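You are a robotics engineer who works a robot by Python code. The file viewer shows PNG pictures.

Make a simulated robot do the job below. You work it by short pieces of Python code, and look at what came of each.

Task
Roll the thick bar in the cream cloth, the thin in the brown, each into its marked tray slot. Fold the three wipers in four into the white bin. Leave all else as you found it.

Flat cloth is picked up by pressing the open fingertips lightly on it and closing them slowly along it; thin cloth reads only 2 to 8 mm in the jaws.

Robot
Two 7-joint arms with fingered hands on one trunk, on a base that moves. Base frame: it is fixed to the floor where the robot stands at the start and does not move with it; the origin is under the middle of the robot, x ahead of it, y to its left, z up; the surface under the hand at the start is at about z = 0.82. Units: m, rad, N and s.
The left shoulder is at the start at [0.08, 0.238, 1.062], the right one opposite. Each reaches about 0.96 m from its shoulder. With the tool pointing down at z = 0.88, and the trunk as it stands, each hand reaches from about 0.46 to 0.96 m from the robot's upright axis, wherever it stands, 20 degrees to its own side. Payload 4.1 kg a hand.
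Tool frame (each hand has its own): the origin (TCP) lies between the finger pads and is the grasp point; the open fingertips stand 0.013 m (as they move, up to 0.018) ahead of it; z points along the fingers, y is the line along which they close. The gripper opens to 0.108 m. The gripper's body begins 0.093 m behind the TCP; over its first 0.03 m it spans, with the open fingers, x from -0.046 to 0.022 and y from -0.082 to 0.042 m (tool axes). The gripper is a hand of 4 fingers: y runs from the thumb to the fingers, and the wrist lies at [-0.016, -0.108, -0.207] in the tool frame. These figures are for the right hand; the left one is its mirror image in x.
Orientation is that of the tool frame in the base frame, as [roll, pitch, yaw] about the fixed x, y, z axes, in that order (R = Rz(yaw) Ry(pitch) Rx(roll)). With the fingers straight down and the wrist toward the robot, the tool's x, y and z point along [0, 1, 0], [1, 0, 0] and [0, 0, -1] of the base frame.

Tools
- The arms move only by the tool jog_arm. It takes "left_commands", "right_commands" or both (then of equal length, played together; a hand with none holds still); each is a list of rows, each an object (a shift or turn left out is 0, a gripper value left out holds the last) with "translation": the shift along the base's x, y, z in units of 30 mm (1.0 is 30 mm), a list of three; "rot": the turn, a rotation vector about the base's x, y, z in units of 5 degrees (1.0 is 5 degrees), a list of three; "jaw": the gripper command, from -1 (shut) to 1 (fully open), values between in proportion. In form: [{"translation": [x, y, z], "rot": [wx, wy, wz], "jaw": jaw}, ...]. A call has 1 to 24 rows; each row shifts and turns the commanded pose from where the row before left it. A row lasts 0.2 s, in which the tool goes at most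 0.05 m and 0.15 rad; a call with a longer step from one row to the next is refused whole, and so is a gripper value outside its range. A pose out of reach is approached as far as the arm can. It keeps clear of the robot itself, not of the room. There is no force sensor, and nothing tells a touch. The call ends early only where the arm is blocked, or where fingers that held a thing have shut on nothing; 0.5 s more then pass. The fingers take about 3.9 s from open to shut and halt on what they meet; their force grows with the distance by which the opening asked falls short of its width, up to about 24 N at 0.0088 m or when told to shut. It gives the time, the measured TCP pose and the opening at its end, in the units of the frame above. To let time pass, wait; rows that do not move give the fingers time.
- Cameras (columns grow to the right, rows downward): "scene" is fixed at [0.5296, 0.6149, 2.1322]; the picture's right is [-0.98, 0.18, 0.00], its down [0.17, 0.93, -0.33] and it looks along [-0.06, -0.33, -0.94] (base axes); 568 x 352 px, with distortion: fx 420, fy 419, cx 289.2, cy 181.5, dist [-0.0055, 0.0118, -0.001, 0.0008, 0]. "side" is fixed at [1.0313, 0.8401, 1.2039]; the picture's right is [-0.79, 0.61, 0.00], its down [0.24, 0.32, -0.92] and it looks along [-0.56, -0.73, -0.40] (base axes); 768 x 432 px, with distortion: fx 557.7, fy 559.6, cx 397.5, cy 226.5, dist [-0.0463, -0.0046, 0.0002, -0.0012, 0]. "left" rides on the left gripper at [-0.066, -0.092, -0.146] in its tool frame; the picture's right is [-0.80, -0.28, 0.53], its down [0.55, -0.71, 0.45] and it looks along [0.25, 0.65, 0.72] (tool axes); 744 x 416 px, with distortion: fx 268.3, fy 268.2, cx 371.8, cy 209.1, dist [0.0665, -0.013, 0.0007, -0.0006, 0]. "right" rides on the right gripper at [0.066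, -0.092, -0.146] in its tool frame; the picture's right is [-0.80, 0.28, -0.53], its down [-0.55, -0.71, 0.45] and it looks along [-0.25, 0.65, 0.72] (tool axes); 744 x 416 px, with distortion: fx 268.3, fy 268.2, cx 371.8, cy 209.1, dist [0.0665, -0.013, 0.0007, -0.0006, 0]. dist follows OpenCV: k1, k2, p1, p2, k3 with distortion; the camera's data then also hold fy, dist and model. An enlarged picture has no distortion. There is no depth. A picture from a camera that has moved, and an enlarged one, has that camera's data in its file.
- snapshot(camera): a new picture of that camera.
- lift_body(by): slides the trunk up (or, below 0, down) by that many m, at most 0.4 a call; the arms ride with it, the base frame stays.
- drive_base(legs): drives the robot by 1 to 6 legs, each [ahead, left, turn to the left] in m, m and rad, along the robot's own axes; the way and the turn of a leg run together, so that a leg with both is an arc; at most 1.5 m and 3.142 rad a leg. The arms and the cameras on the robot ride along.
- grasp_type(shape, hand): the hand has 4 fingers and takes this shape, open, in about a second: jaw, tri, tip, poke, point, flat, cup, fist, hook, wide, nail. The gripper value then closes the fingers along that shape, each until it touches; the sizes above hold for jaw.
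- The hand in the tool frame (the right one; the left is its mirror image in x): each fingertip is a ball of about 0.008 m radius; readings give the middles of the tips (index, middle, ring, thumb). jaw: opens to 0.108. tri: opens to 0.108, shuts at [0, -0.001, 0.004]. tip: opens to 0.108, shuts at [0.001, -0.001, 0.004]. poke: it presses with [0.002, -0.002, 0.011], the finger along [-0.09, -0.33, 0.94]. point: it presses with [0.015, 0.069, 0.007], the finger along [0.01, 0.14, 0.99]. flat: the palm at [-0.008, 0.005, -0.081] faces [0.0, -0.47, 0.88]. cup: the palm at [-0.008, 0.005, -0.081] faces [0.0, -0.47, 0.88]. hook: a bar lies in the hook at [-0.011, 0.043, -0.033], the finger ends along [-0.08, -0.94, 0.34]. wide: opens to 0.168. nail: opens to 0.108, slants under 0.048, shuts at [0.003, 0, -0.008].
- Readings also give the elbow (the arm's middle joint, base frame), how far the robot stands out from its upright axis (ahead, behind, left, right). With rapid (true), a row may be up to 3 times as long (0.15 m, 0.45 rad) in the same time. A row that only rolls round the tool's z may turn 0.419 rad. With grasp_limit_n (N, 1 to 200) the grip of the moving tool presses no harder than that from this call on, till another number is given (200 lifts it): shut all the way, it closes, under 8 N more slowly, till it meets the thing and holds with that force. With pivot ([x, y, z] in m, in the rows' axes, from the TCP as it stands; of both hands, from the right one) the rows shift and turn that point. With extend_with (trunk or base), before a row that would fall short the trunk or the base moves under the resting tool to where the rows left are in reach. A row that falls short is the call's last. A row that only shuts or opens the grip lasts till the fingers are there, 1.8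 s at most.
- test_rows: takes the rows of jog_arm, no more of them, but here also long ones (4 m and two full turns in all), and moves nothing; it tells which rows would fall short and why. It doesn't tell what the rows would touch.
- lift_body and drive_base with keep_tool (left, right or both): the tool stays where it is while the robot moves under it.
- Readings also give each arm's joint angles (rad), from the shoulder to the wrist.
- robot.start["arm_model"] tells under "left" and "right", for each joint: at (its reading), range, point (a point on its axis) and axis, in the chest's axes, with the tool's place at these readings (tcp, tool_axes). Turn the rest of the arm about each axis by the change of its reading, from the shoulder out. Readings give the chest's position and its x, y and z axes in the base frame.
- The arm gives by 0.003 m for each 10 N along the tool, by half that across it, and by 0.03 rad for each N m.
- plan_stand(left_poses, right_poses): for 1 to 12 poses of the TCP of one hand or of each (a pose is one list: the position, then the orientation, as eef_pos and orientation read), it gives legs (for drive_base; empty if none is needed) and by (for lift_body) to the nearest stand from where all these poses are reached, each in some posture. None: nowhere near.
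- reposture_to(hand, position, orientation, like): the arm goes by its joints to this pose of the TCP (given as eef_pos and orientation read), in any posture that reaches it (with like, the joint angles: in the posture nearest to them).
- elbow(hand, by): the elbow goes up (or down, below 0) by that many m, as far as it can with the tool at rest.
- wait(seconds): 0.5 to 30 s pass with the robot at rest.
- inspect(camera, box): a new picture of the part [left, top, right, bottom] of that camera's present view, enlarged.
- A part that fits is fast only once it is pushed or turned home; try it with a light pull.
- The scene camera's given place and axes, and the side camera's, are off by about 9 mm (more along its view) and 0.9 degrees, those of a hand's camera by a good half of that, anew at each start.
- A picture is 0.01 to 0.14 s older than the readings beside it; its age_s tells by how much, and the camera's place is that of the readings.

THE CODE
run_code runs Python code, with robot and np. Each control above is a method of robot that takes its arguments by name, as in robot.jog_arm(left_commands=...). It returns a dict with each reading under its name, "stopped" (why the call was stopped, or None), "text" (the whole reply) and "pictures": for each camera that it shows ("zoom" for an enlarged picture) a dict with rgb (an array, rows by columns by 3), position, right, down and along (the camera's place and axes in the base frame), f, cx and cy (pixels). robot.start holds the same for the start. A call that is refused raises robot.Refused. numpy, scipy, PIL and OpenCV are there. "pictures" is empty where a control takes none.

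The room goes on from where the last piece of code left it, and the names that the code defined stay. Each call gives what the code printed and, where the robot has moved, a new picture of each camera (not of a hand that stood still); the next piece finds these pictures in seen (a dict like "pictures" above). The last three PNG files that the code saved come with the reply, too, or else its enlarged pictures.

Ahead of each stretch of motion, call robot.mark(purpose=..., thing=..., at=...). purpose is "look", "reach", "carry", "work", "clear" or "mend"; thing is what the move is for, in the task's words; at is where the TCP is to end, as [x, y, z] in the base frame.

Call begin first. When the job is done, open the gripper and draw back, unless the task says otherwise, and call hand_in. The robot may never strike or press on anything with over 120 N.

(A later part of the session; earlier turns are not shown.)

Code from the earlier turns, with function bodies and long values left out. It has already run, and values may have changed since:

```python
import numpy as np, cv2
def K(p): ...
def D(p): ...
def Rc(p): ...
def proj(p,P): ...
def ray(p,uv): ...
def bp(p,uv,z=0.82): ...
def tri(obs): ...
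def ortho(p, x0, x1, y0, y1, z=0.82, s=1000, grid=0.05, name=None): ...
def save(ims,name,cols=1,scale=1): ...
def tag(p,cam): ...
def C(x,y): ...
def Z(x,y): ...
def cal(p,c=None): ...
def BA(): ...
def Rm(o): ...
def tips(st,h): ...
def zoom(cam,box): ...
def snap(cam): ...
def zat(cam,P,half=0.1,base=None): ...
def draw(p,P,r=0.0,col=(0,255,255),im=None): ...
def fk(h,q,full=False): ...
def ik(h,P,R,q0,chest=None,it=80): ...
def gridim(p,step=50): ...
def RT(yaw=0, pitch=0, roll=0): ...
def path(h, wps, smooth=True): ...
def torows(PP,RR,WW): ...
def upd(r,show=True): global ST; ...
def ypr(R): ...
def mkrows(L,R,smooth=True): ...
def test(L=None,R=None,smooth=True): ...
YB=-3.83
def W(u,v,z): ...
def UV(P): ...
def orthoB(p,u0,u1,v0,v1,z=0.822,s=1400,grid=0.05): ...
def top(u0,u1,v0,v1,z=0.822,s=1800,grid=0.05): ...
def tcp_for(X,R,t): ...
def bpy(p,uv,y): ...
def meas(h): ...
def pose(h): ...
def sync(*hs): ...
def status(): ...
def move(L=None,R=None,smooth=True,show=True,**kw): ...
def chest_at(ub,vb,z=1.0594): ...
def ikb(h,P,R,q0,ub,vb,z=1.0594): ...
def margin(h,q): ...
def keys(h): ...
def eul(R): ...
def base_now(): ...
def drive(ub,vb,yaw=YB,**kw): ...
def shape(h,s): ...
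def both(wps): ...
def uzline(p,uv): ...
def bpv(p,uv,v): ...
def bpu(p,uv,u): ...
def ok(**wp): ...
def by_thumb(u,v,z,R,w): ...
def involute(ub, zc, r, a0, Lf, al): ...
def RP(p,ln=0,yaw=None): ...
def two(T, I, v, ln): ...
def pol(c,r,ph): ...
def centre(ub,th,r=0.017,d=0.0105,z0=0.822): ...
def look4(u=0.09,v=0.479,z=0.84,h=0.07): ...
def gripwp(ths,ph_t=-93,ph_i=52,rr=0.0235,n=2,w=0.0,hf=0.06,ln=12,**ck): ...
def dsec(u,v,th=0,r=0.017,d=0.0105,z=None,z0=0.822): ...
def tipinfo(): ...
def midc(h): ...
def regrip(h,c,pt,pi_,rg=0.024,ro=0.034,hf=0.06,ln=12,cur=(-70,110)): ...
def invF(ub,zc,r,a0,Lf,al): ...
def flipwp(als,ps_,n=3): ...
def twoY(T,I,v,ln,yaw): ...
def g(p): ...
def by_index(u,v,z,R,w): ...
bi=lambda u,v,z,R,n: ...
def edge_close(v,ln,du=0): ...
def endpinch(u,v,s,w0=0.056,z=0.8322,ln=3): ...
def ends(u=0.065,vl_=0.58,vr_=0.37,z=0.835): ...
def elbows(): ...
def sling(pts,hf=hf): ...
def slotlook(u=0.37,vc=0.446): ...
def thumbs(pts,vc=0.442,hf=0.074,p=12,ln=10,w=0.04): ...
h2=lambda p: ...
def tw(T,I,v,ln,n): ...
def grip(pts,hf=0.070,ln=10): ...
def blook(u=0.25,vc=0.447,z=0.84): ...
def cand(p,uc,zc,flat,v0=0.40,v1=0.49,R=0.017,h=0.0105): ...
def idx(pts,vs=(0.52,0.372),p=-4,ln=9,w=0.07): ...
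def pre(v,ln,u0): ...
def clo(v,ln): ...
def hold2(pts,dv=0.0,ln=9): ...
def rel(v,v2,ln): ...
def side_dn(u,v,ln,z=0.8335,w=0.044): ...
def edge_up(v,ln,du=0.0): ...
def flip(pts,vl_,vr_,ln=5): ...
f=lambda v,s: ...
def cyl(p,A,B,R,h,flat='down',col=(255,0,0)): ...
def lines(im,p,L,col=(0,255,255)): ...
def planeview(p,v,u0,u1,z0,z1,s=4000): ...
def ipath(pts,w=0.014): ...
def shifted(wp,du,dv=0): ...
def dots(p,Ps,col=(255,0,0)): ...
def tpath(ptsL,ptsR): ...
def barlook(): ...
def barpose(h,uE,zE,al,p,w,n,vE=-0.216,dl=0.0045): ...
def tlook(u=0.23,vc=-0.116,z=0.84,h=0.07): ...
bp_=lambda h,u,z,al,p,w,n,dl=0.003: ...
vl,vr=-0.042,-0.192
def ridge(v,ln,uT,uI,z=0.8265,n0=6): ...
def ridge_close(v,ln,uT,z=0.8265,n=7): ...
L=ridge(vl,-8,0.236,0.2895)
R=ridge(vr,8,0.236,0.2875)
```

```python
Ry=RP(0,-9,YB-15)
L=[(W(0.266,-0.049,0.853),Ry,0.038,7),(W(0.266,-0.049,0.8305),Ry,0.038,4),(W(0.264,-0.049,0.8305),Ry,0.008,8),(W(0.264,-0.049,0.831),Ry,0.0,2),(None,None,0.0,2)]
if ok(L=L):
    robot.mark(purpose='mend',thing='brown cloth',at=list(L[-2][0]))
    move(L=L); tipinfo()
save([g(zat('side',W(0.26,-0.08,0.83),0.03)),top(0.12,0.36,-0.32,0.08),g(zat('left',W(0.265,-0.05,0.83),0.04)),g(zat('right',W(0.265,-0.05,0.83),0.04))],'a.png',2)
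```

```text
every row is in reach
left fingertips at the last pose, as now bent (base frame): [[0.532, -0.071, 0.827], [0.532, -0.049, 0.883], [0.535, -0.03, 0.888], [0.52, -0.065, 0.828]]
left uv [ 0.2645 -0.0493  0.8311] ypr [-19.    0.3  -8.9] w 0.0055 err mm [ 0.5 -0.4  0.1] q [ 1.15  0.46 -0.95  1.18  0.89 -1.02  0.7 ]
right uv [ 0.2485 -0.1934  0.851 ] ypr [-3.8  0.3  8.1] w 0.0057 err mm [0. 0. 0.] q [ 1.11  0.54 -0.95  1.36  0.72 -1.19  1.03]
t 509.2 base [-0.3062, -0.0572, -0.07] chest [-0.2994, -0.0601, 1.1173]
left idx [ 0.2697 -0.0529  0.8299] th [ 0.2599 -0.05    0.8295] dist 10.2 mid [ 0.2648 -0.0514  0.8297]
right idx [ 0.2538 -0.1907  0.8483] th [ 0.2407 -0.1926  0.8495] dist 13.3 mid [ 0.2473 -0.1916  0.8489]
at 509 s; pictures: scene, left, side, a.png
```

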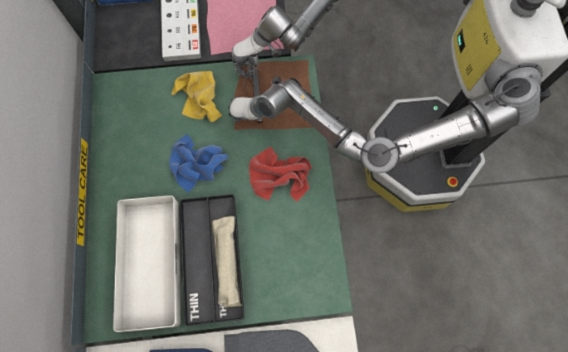

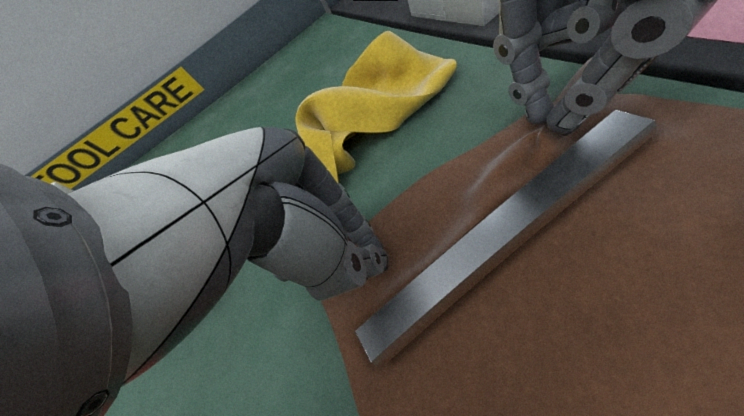

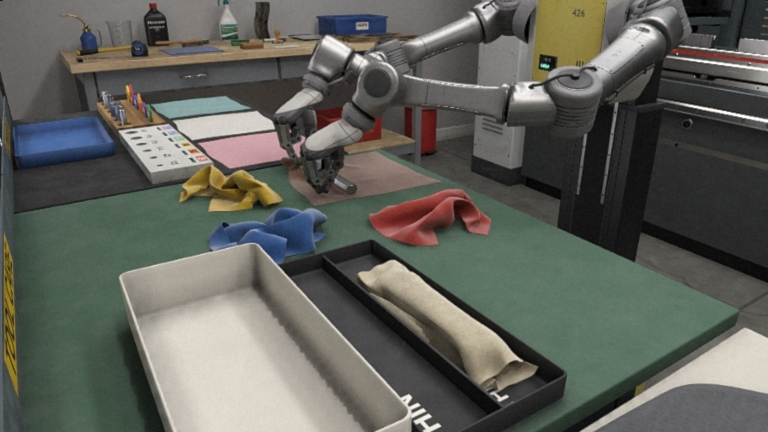

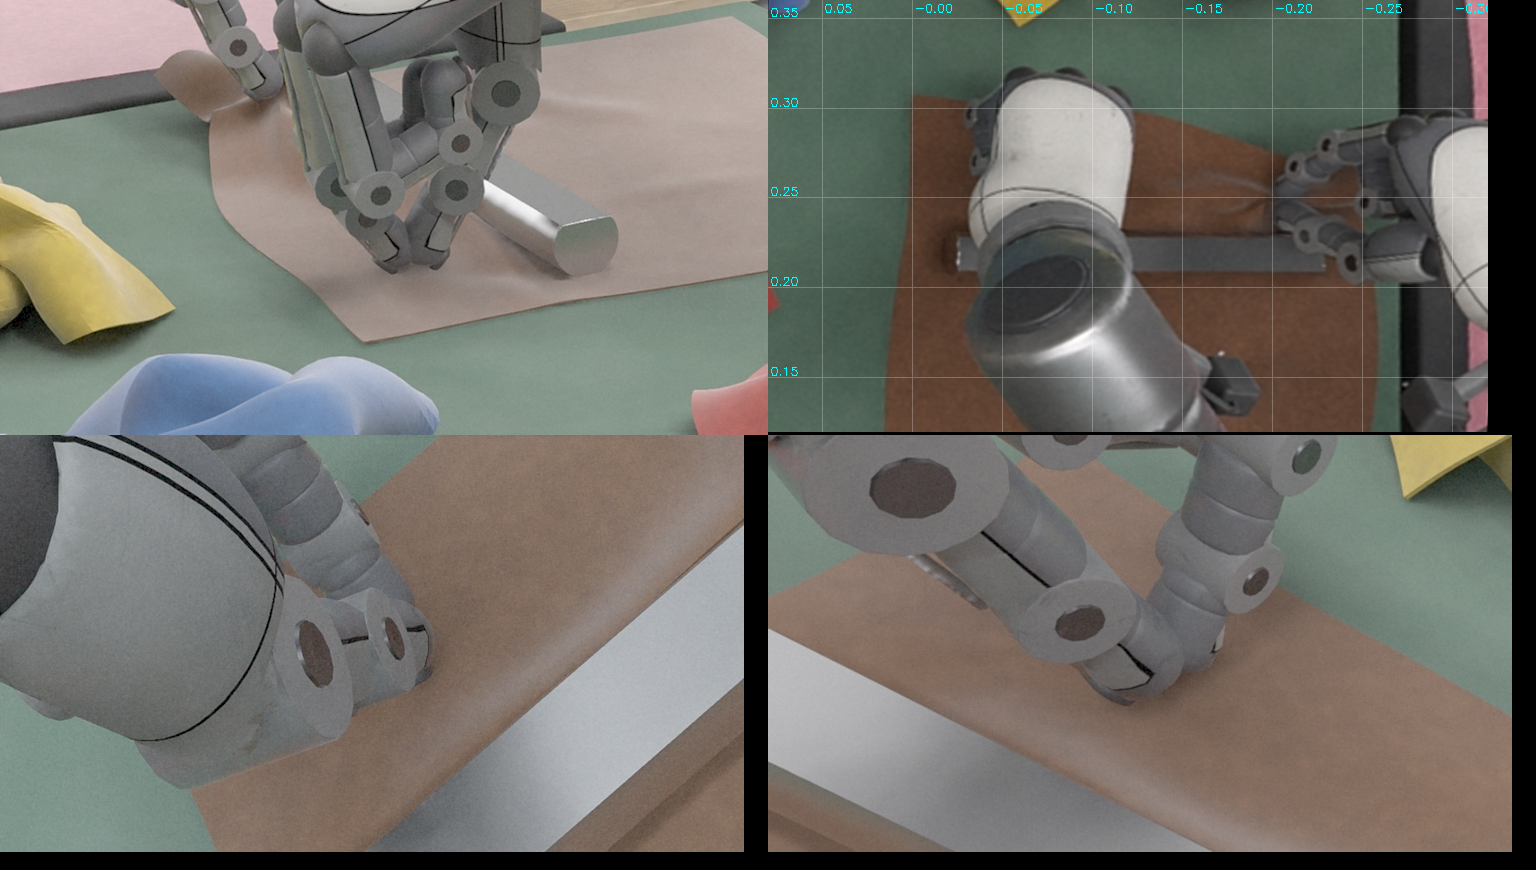

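```python
vl=-0.043
a=[(W(0.262,vl,0.846),RP(0,-6,YB-8),0.02,4),tw((0.205,0.857),(0.299,0.850),vl,-6,10),tw((0.191,0.836),(0.297,0.8275),vl,-6,5),tw((0.191,0.835),(0.277,0.8275),vl,-6,5)]
b=[tw((0.200,0.853),(0.277,0.8275),vl,-6,3),tw((0.229,0.852),(0.277,0.8275),vl,-6,5),tw((0.240,0.831),(0.277,0.8275),vl,-6,4),tw((0.250,0.829),(0.272,0.829),vl,-6,3)]
if ok(L=a+b):
    move(L=a); tipinfo()
save([g(zat('side',W(0.26,-0.08,0.83),0.03)),top(0.12,0.36,-0.32,0.08),g(zat('left',W(0.255,-0.05,0.83),0.05)),g(zat('right',W(0.255,-0.05,0.83),0.05))],'a.png',2)
```

```text
left hand would fall short: row 16 (row 16: the arm is stretched; short by 0.004 m and 0.052 rad; another posture of the arm reaches the last pose; with extend_with the robot looks for a place from which the rows are in reach)
left fingertips at the last pose, as now bent (base frame): [[0.534, -0.063, 0.83], [0.526, -0.044, 0.894], [0.525, -0.026, 0.899], [0.524, -0.062, 0.831]]
at 509 s; pictures: scene, side, a.png
```

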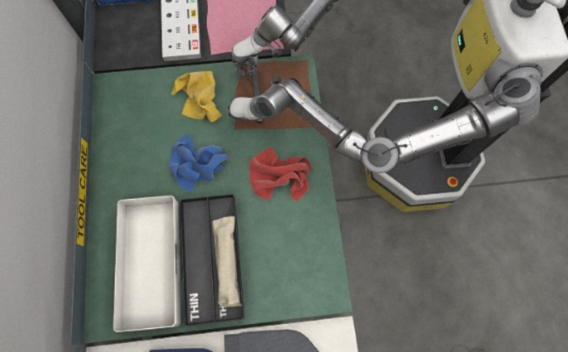

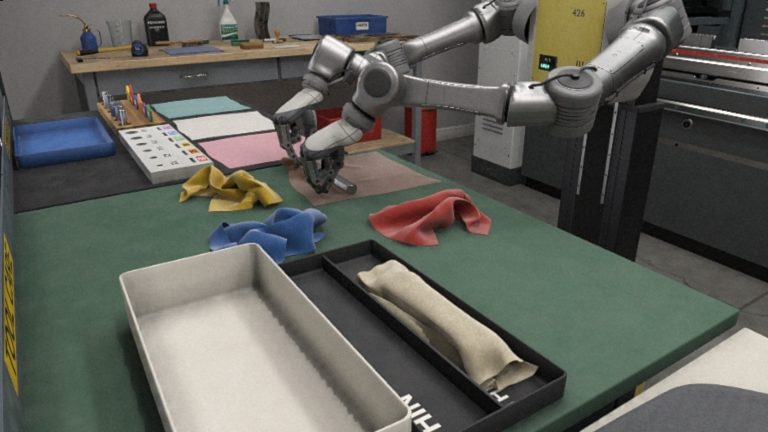

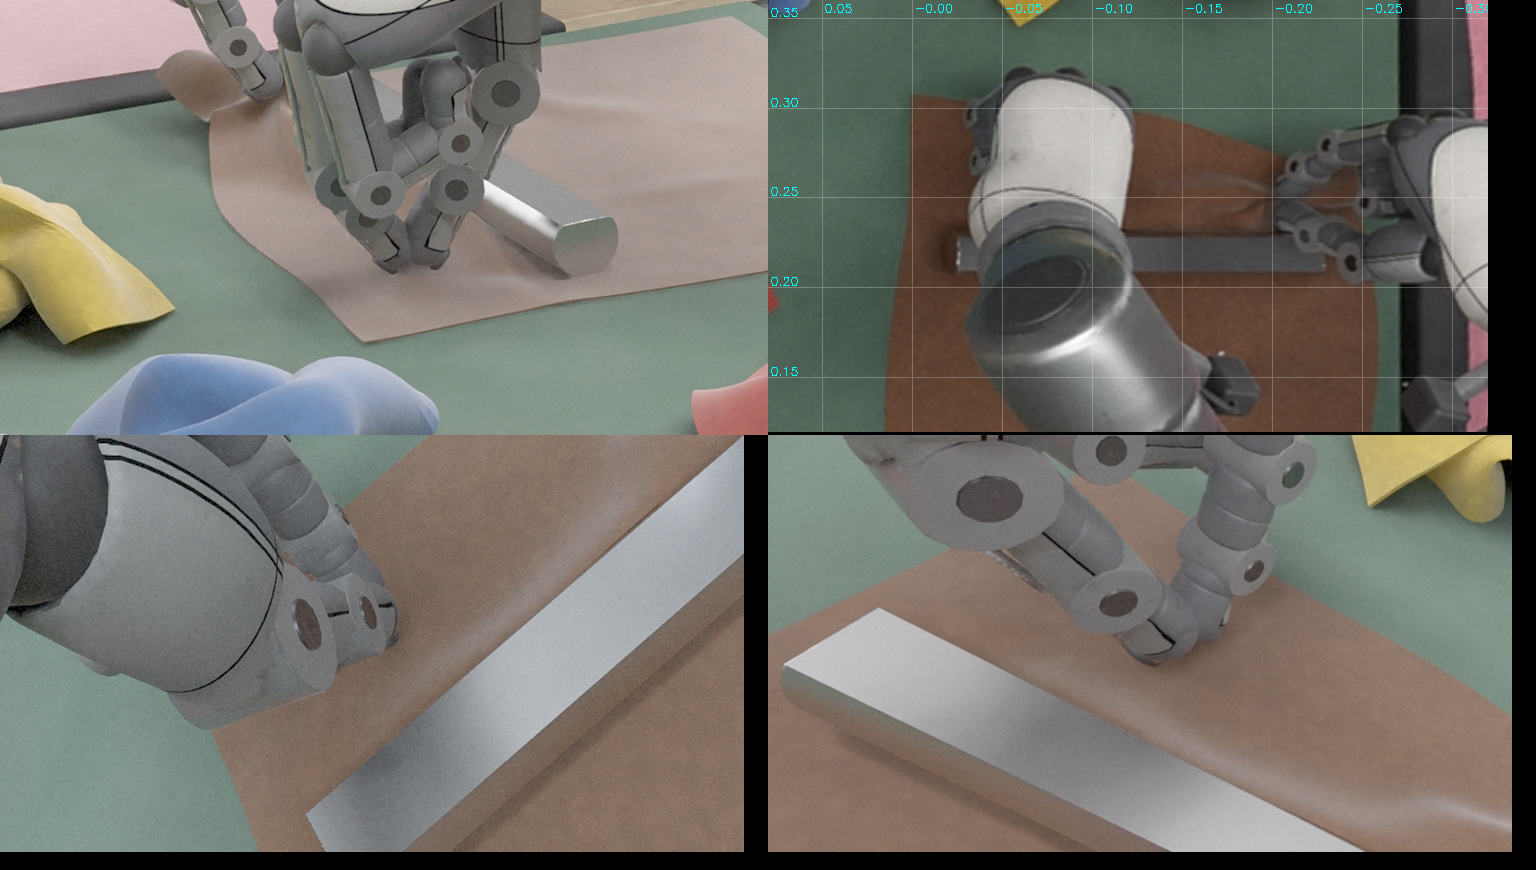

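```python
def tw3(T,I,ln,n):
    T=np.array(T,float);I=np.array(I,float);d=I-T
    yaw=np.degrees(np.arctan2(d[1],d[0]));p=np.degrees(np.arctan2(d[2],np.hypot(d[0],d[1])))
    R=RP(p,ln,YB+yaw); return (W(*((T+I)/2))-R@np.array([0,0,0.003]),R,max(np.linalg.norm(d)-0.016,0),n)
T0=np.array([0.216,-0.003]);I0=np.array([0.297,-0.028]); e=(I0-T0)/np.linalg.norm(I0-T0)
def TI(dT,dI,zT,zI,n,ln=-4): return tw3([*(T0+dT*e),zT],[*(I0-dI*e),zI],ln,n)
a=[(W(0.263,-0.044,0.845),RP(0,-7,YB-16),0.018,4),TI(0,0,0.850,0.850,9),TI(0,0,0.8275,0.8275,4),TI(0,0.026,0.8275,0.8275,6)]
if ok(L=a):
    robot.mark(purpose='mend',thing='brown cloth',at=list(a[-1][0]))
    move(L=a); tipinfo()
def llook(): save([g(zat('side',W(0.26,-0.05,0.83),0.03)),top(0.12,0.36,-0.32,0.08),g(zat('left',W(0.255,-0.03,0.83),0.05)),g(zat('right',W(0.255,-0.03,0.83),0.05))],'a.png',2)
llook()
```

```text
every row is in reach
left fingertips at the last pose, as now bent (base frame): [[0.518, -0.032, 0.829], [0.515, -0.014, 0.893], [0.52, 0.004, 0.899], [0.509, -0.029, 0.83]]
left uv [ 0.2446 -0.0115  0.8333] ypr [-20.8   0.3  -4. ] w 0.0449 err mm [ 0.5 -0.1  2.8] q [ 1.12  0.56 -0.98  1.33  0.86 -1.07  0.7 ]
right uv [ 0.2483 -0.1934  0.8512] ypr [-3.9  0.3  8.1] w 0.0057 err mm [0. 0. 0.] q [ 1.11  0.54 -0.95  1.35  0.72 -1.18  1.03]
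t 514.9 base [-0.3062, -0.0572, -0.07] chest [-0.3, -0.06, 1.1175]
left idx [ 0.2745 -0.0213  0.8275] th [2.15e-01 2.00e-04 8.30e-01] dist 63.3 mid [ 0.2448 -0.0106  0.8288]
right idx [ 0.2555 -0.1911  0.8485] th [ 0.2405 -0.1926  0.8497] dist 15.1 mid [ 0.248  -0.1918  0.8491]
at 516 s; pictures: scene, left, side, a.png
```

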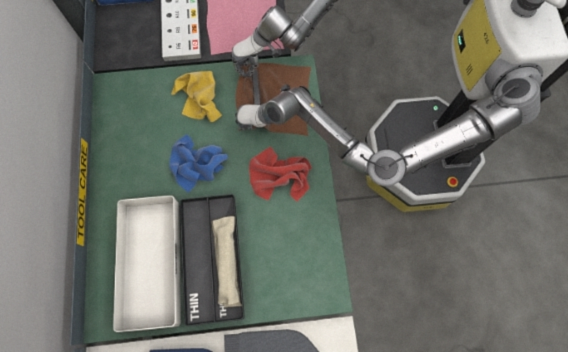

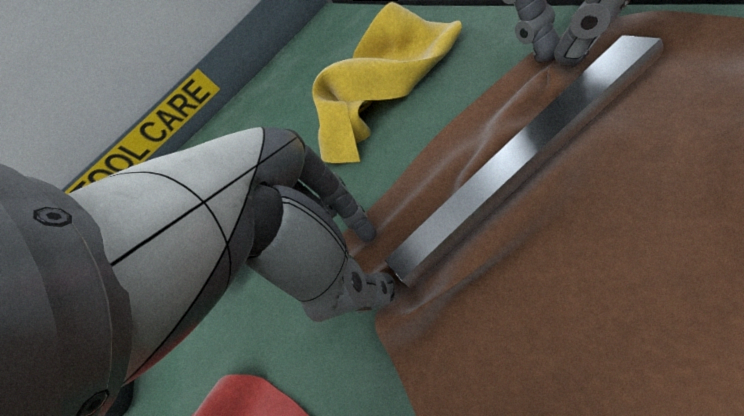

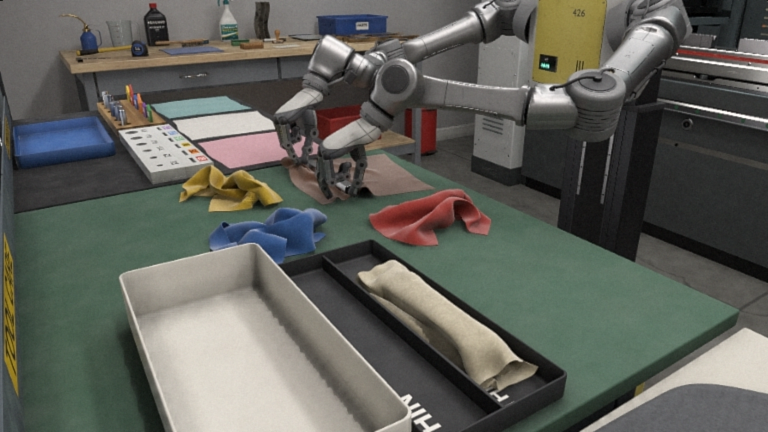

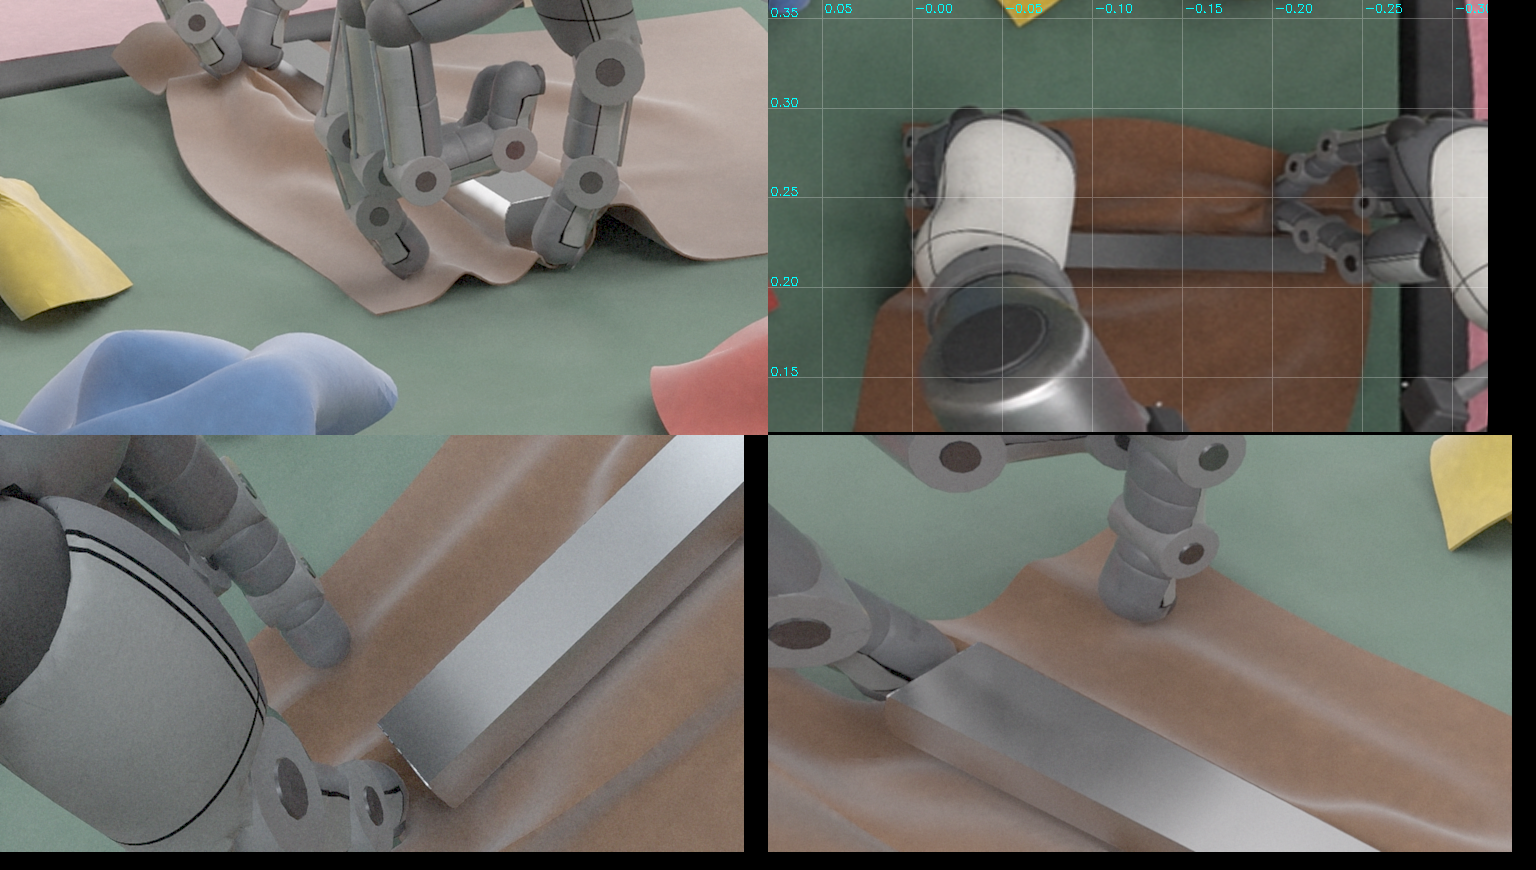

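```python
a=[TI(0.012,0.043,0.8280,0.8280,7),TI(0.020,0.0487,0.8285,0.8285,3),(None,None,0.0,3)]
if ok(L=a):
    move(L=a); tipinfo()
llook()
```

```text
every row is in reach
left fingertips at the last pose, as now bent (base frame): [[0.533, -0.037, 0.828], [0.513, -0.014, 0.886], [0.516, 0.004, 0.893], [0.492, -0.019, 0.828]]
left uv [ 0.2427 -0.0109  0.8319] ypr [-20.8   0.3  -4. ] w 0.011 err mm [-0.2  0.2  0.4] q [ 1.11  0.56 -0.98  1.35  0.85 -1.08  0.7 ]
right uv [ 0.2484 -0.1931  0.8511] ypr [-3.8  0.3  8.1] w 0.0059 err mm [0. 0. 0.] q [ 1.11  0.54 -0.95  1.36  0.72 -1.19  1.03]
t 520.0 base [-0.3062, -0.0572, -0.07] chest [-0.2996, -0.0597, 1.1175]
left idx [ 0.2474 -0.0145  0.8302] th [ 0.2351 -0.0091  0.8314] dist 13.5 mid [ 0.2412 -0.0118  0.8308]
right idx [ 0.2556 -0.1907  0.8484] th [ 0.2406 -0.1923  0.8496] dist 15.1 mid [ 0.2481 -0.1915  0.849 ]
at 520 s; pictures: scene, left, side, a.png
```

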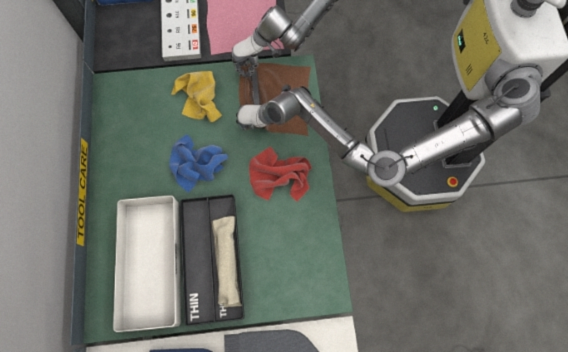

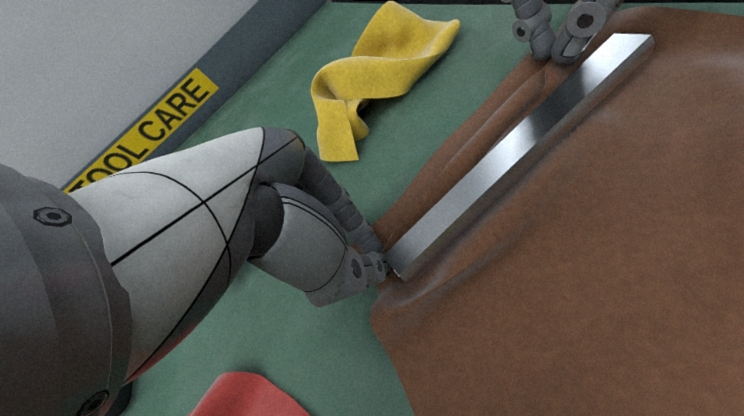

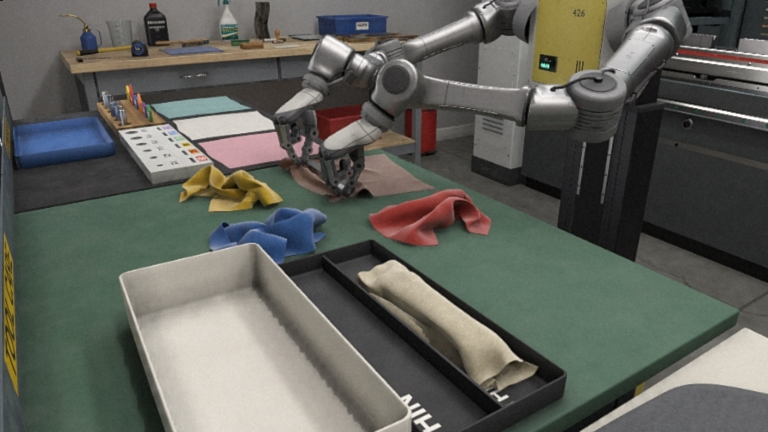

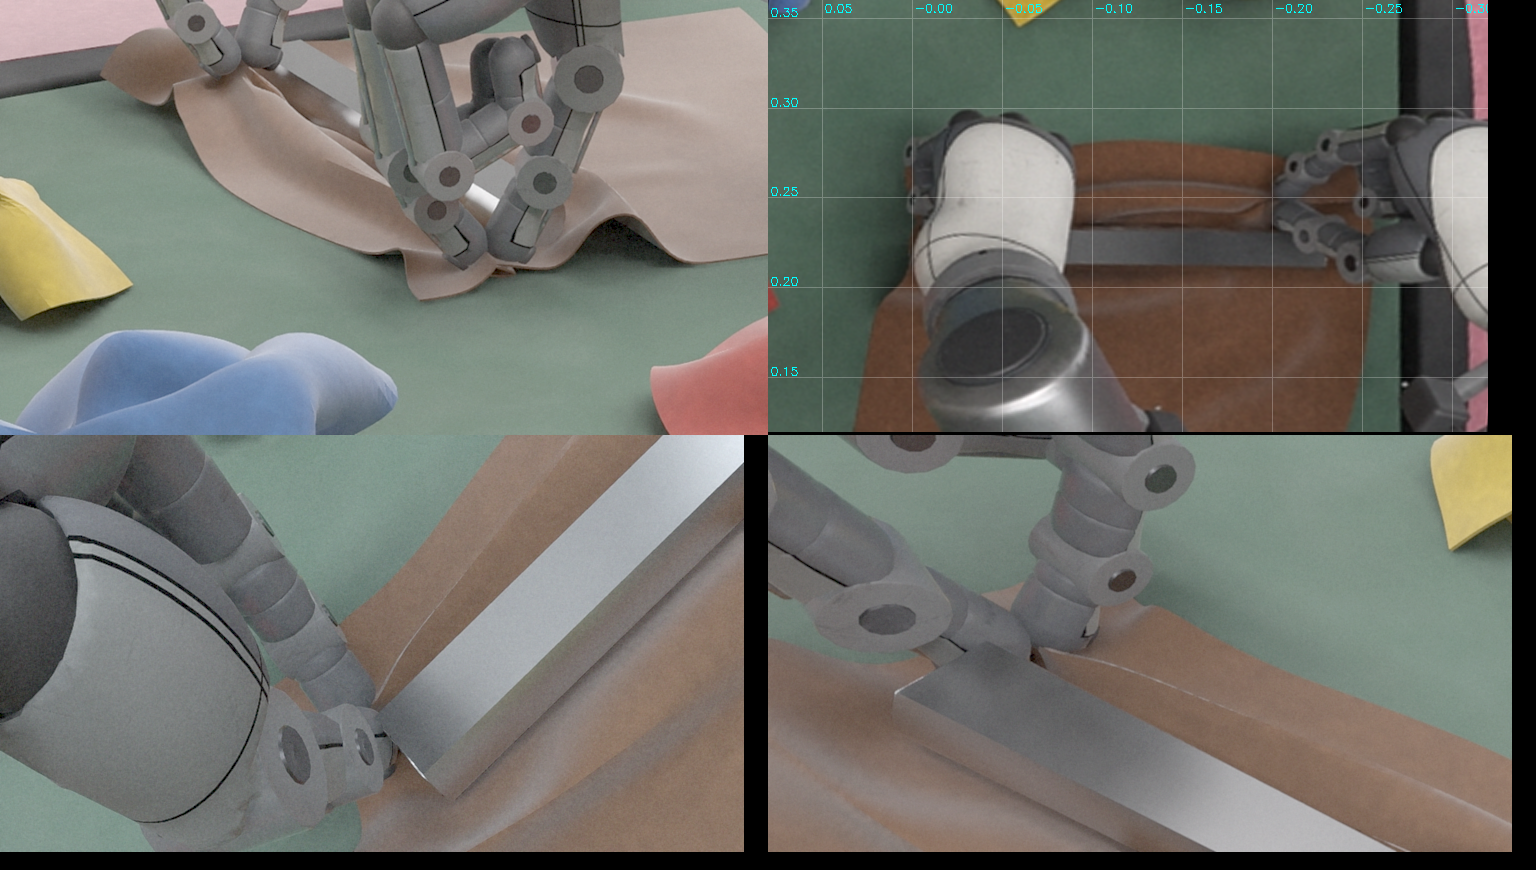

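```python
robot.mark(purpose='work',thing='brown cloth',at=list(W(0.24,-0.11,0.86)))
L=[(W(0.244,-0.016,0.858),RP(0,-4,YB-10),0.0,6)];R=[(W(0.243,-0.193,0.858),RP(0,6),0.0,6)]
move(L=L,R=R); tipinfo()
tlook(0.23)
```

```text
left uv [ 0.2439 -0.0163  0.8591] ypr [-13.8  -0.   -4. ] w 0.0064 err mm [-0.1 -0.3  1.1] q [ 1.14  0.55 -0.96  1.37  0.79 -1.18  0.85]
right uv [ 0.2432 -0.1935  0.8573] ypr [-4.  -0.1  6.1] w 0.0059 err mm [ 0.1 -0.5 -0.7] q [ 1.13  0.54 -0.96  1.38  0.72 -1.23  1.03]
t 521.7 base [-0.3063, -0.0572, -0.07] chest [-0.2994, -0.0601, 1.1174]
left idx [ 0.2469 -0.0207  0.8572] th [ 0.2381 -0.0173  0.8581] dist 9.5 mid [ 0.2425 -0.019   0.8576]
right idx [ 0.2504 -0.1912  0.8544] th [ 0.2354 -0.1927  0.8558] dist 15.1 mid [ 0.2429 -0.192   0.8551]
at 522 s; pictures: scene, right, left, side, a.png
```

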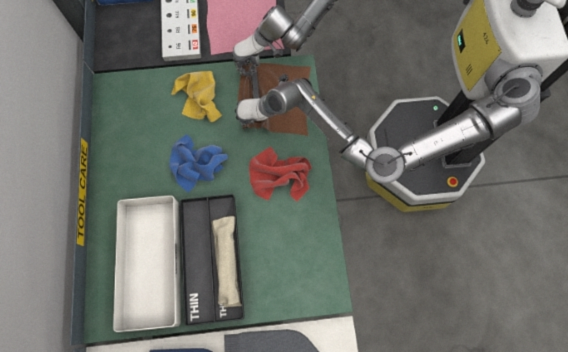

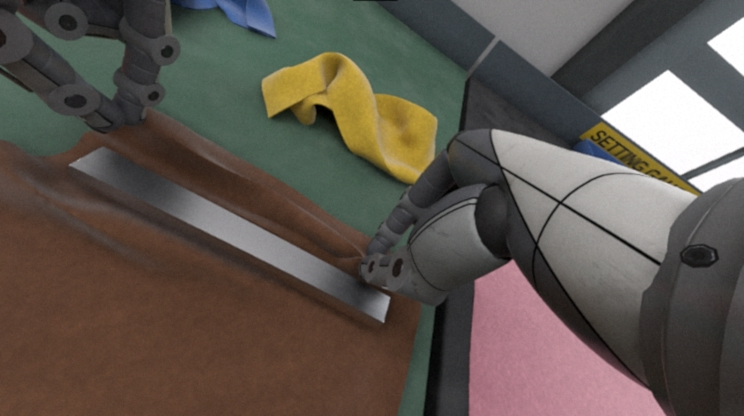

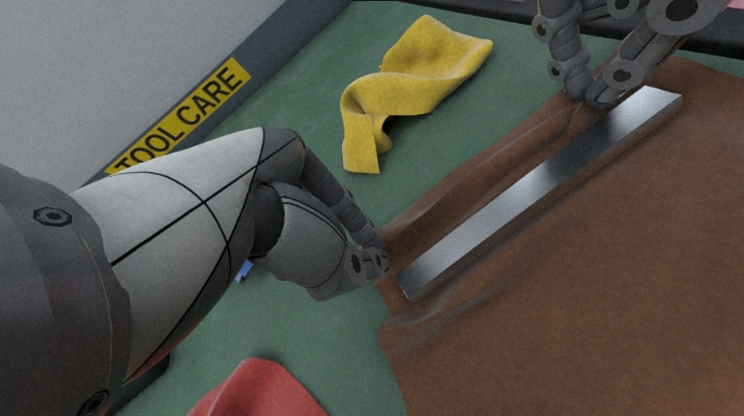

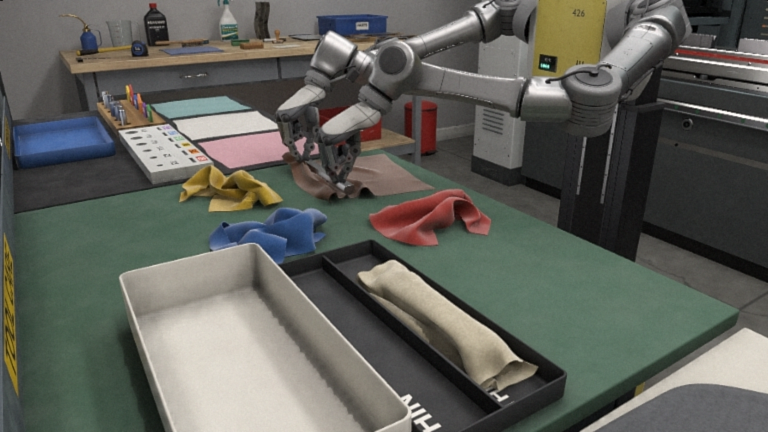

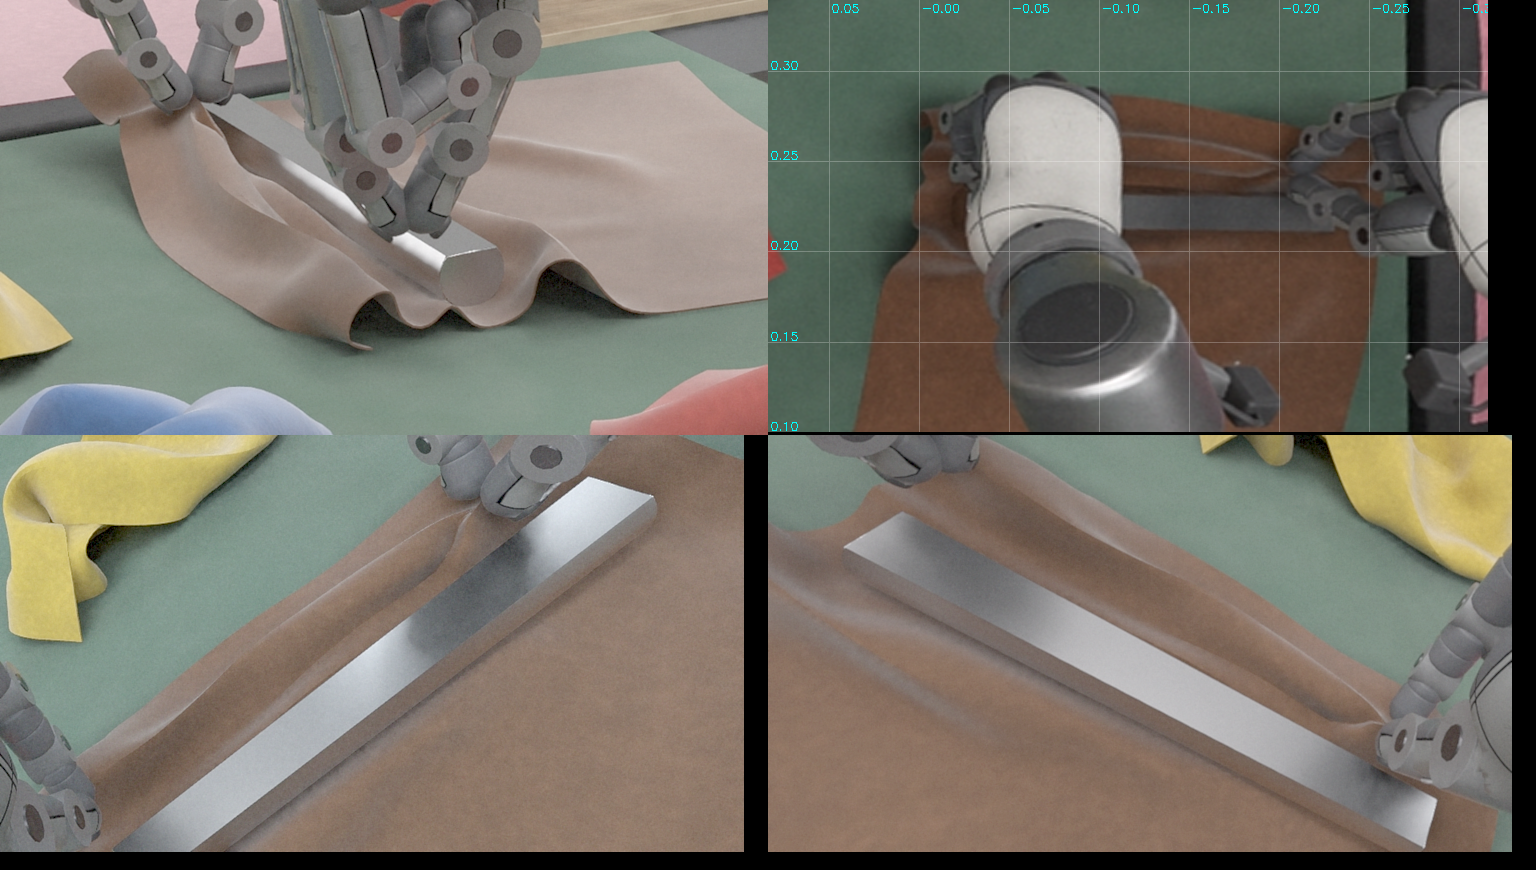

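```python
ps=zat('side',W(0.24,-0.01,0.835),0.03)
pl=snap('left');pr=snap('right')
save([planeview(ps,-0.003,0.15,0.32,0.81,0.90),g(ps),orthoB(pl,0.17,0.34,-0.28,0.05,0.838,2200,0.02),orthoB(pr,0.17,0.34,-0.28,0.05,0.838,2200,0.02)],'a.png',2)
```

```text
at 522 s; pictures: a.png
```

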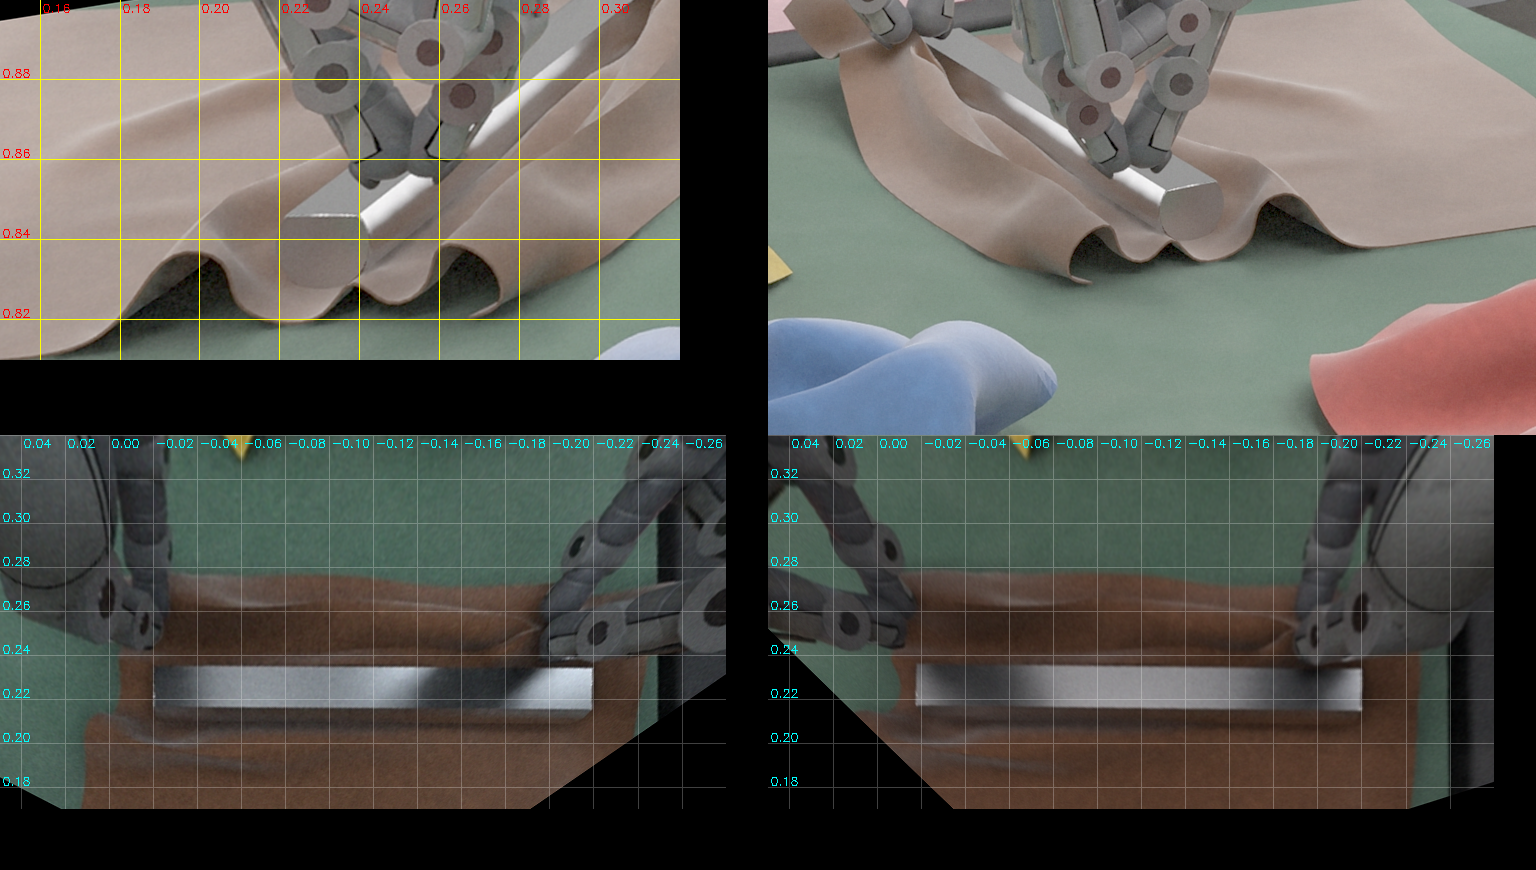

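```python
vl=-0.040
a=[tw((0.2445,0.856),(0.2845,0.856),vl,-8,6),tw((0.2445,0.829),(0.2845,0.829),vl,-8,4),tw((0.252,0.829),(0.272,0.829),vl,-8,5),(W(0.262,vl,0.832),RP(0,-8),0.0,2),(None,None,0.0,2)]
if ok(L=a):
    robot.mark(purpose='mend',thing='brown cloth',at=list(W(0.262,vl,0.832)))
    move(L=a); tipinfo()
llook()
```

```text
every row is in reach
left fingertips at the last pose, as now bent (base frame): [[0.535, -0.061, 0.828], [0.526, -0.04, 0.889], [0.525, -0.021, 0.895], [0.523, -0.06, 0.83]]
left uv [ 0.2622 -0.0404  0.8322] ypr [-4.  -0.1 -7.8] w 0.0057 err mm [ 0.2 -0.4  0.2] q [ 1.13  0.44 -0.96  1.23  0.69 -1.16  1.02]
right uv [ 0.2429 -0.1934  0.8579] ypr [-4.  -0.1  6.1] w 0.0055 err mm [-0.2 -0.4 -0.1] q [ 1.13  0.54 -0.96  1.38  0.72 -1.23  1.03]
t 527.4 base [-0.3062, -0.0572, -0.07] chest [-0.2995, -0.0601, 1.1175]
left idx [ 0.2681 -0.0425  0.8294] th [ 0.2559 -0.0422  0.831 ] dist 12.3 mid [ 0.262  -0.0424  0.8302]
right idx [ 0.2501 -0.1911  0.855 ] th [ 0.2351 -0.1926  0.8564] dist 15.1 mid [ 0.2426 -0.1918  0.8557]
at 528 s; pictures: scene, left, side, a.png
```

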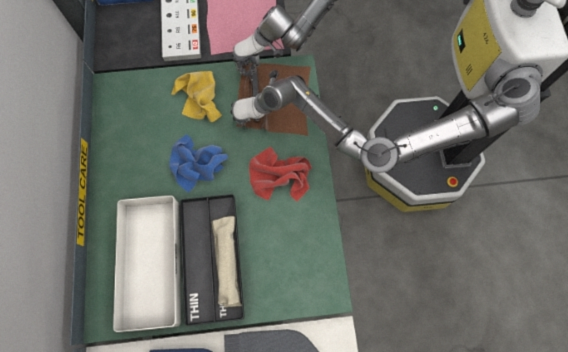

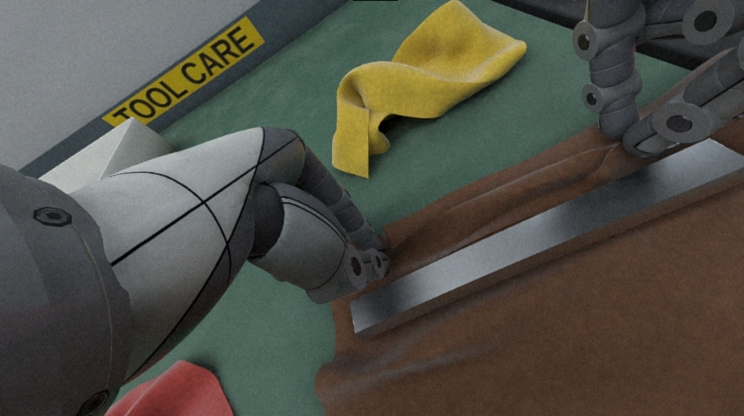

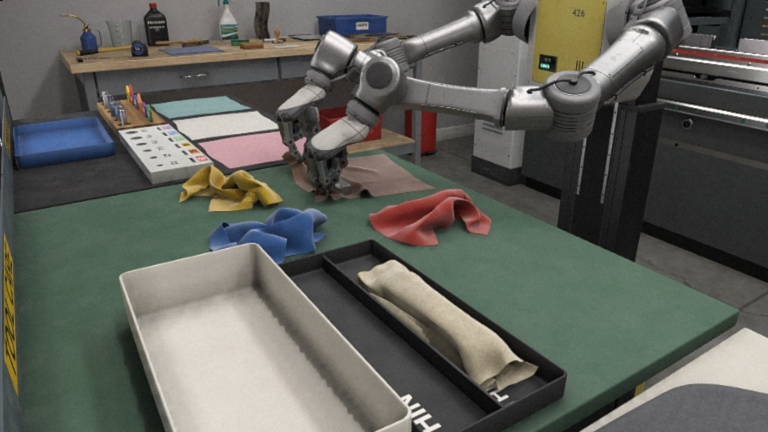

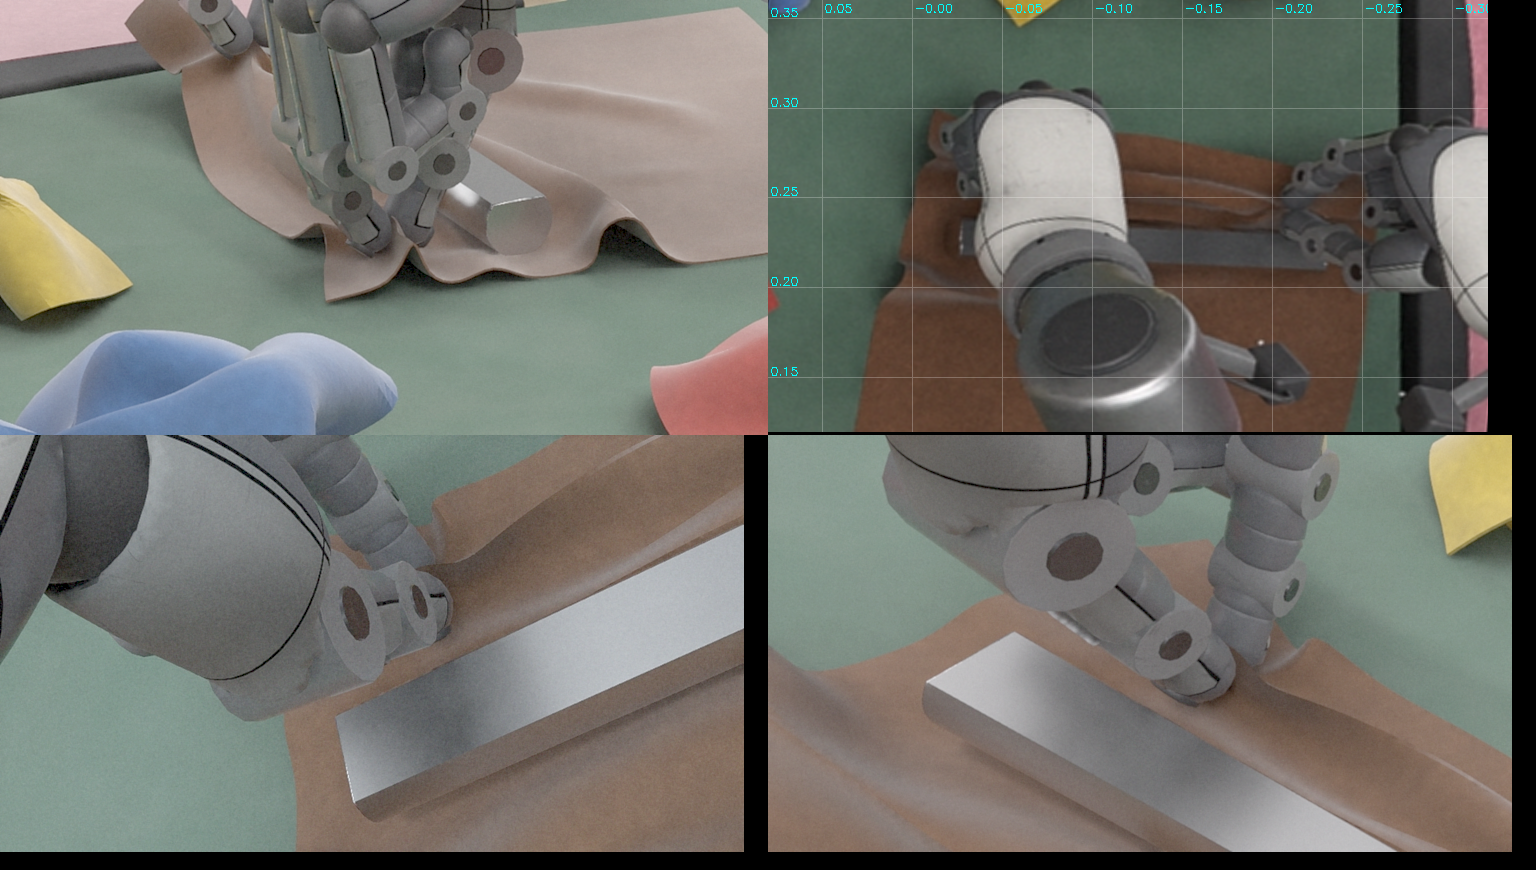

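```python
robot.mark(purpose='work',thing='brown cloth',at=list(W(0.245,-0.115,0.86)))
move(L=[(W(0.256,vl,0.846),None,0.0,3),(W(0.245,vl,0.860),None,0.0,3)]); tipinfo()
tlook(0.23)
```

```text
left uv [ 0.2451 -0.04    0.8607] ypr [-4.  -0.  -7.9] w 0.0031 err mm [ 0.1 -0.   0.7] q [ 1.14  0.49 -0.95  1.35  0.71 -1.23  1.06]
right uv [ 0.243  -0.1934  0.8577] ypr [-4.  -0.1  6.1] w 0.0055 err mm [-0.1 -0.4 -0.3] q [ 1.13  0.54 -0.96  1.38  0.72 -1.23  1.03]
t 529.3 base [-0.3062, -0.0572, -0.07] chest [-0.2994, -0.06, 1.1172]
left idx [ 0.2525 -0.0428  0.8581] th [ 0.239  -0.0423  0.8589] dist 13.5 mid [ 0.2458 -0.0426  0.8585]
right idx [ 0.2502 -0.1911  0.8548] th [ 0.2352 -0.1926  0.8562] dist 15.1 mid [ 0.2427 -0.1918  0.8555]
at 530 s; pictures: scene, left, side, a.png
```

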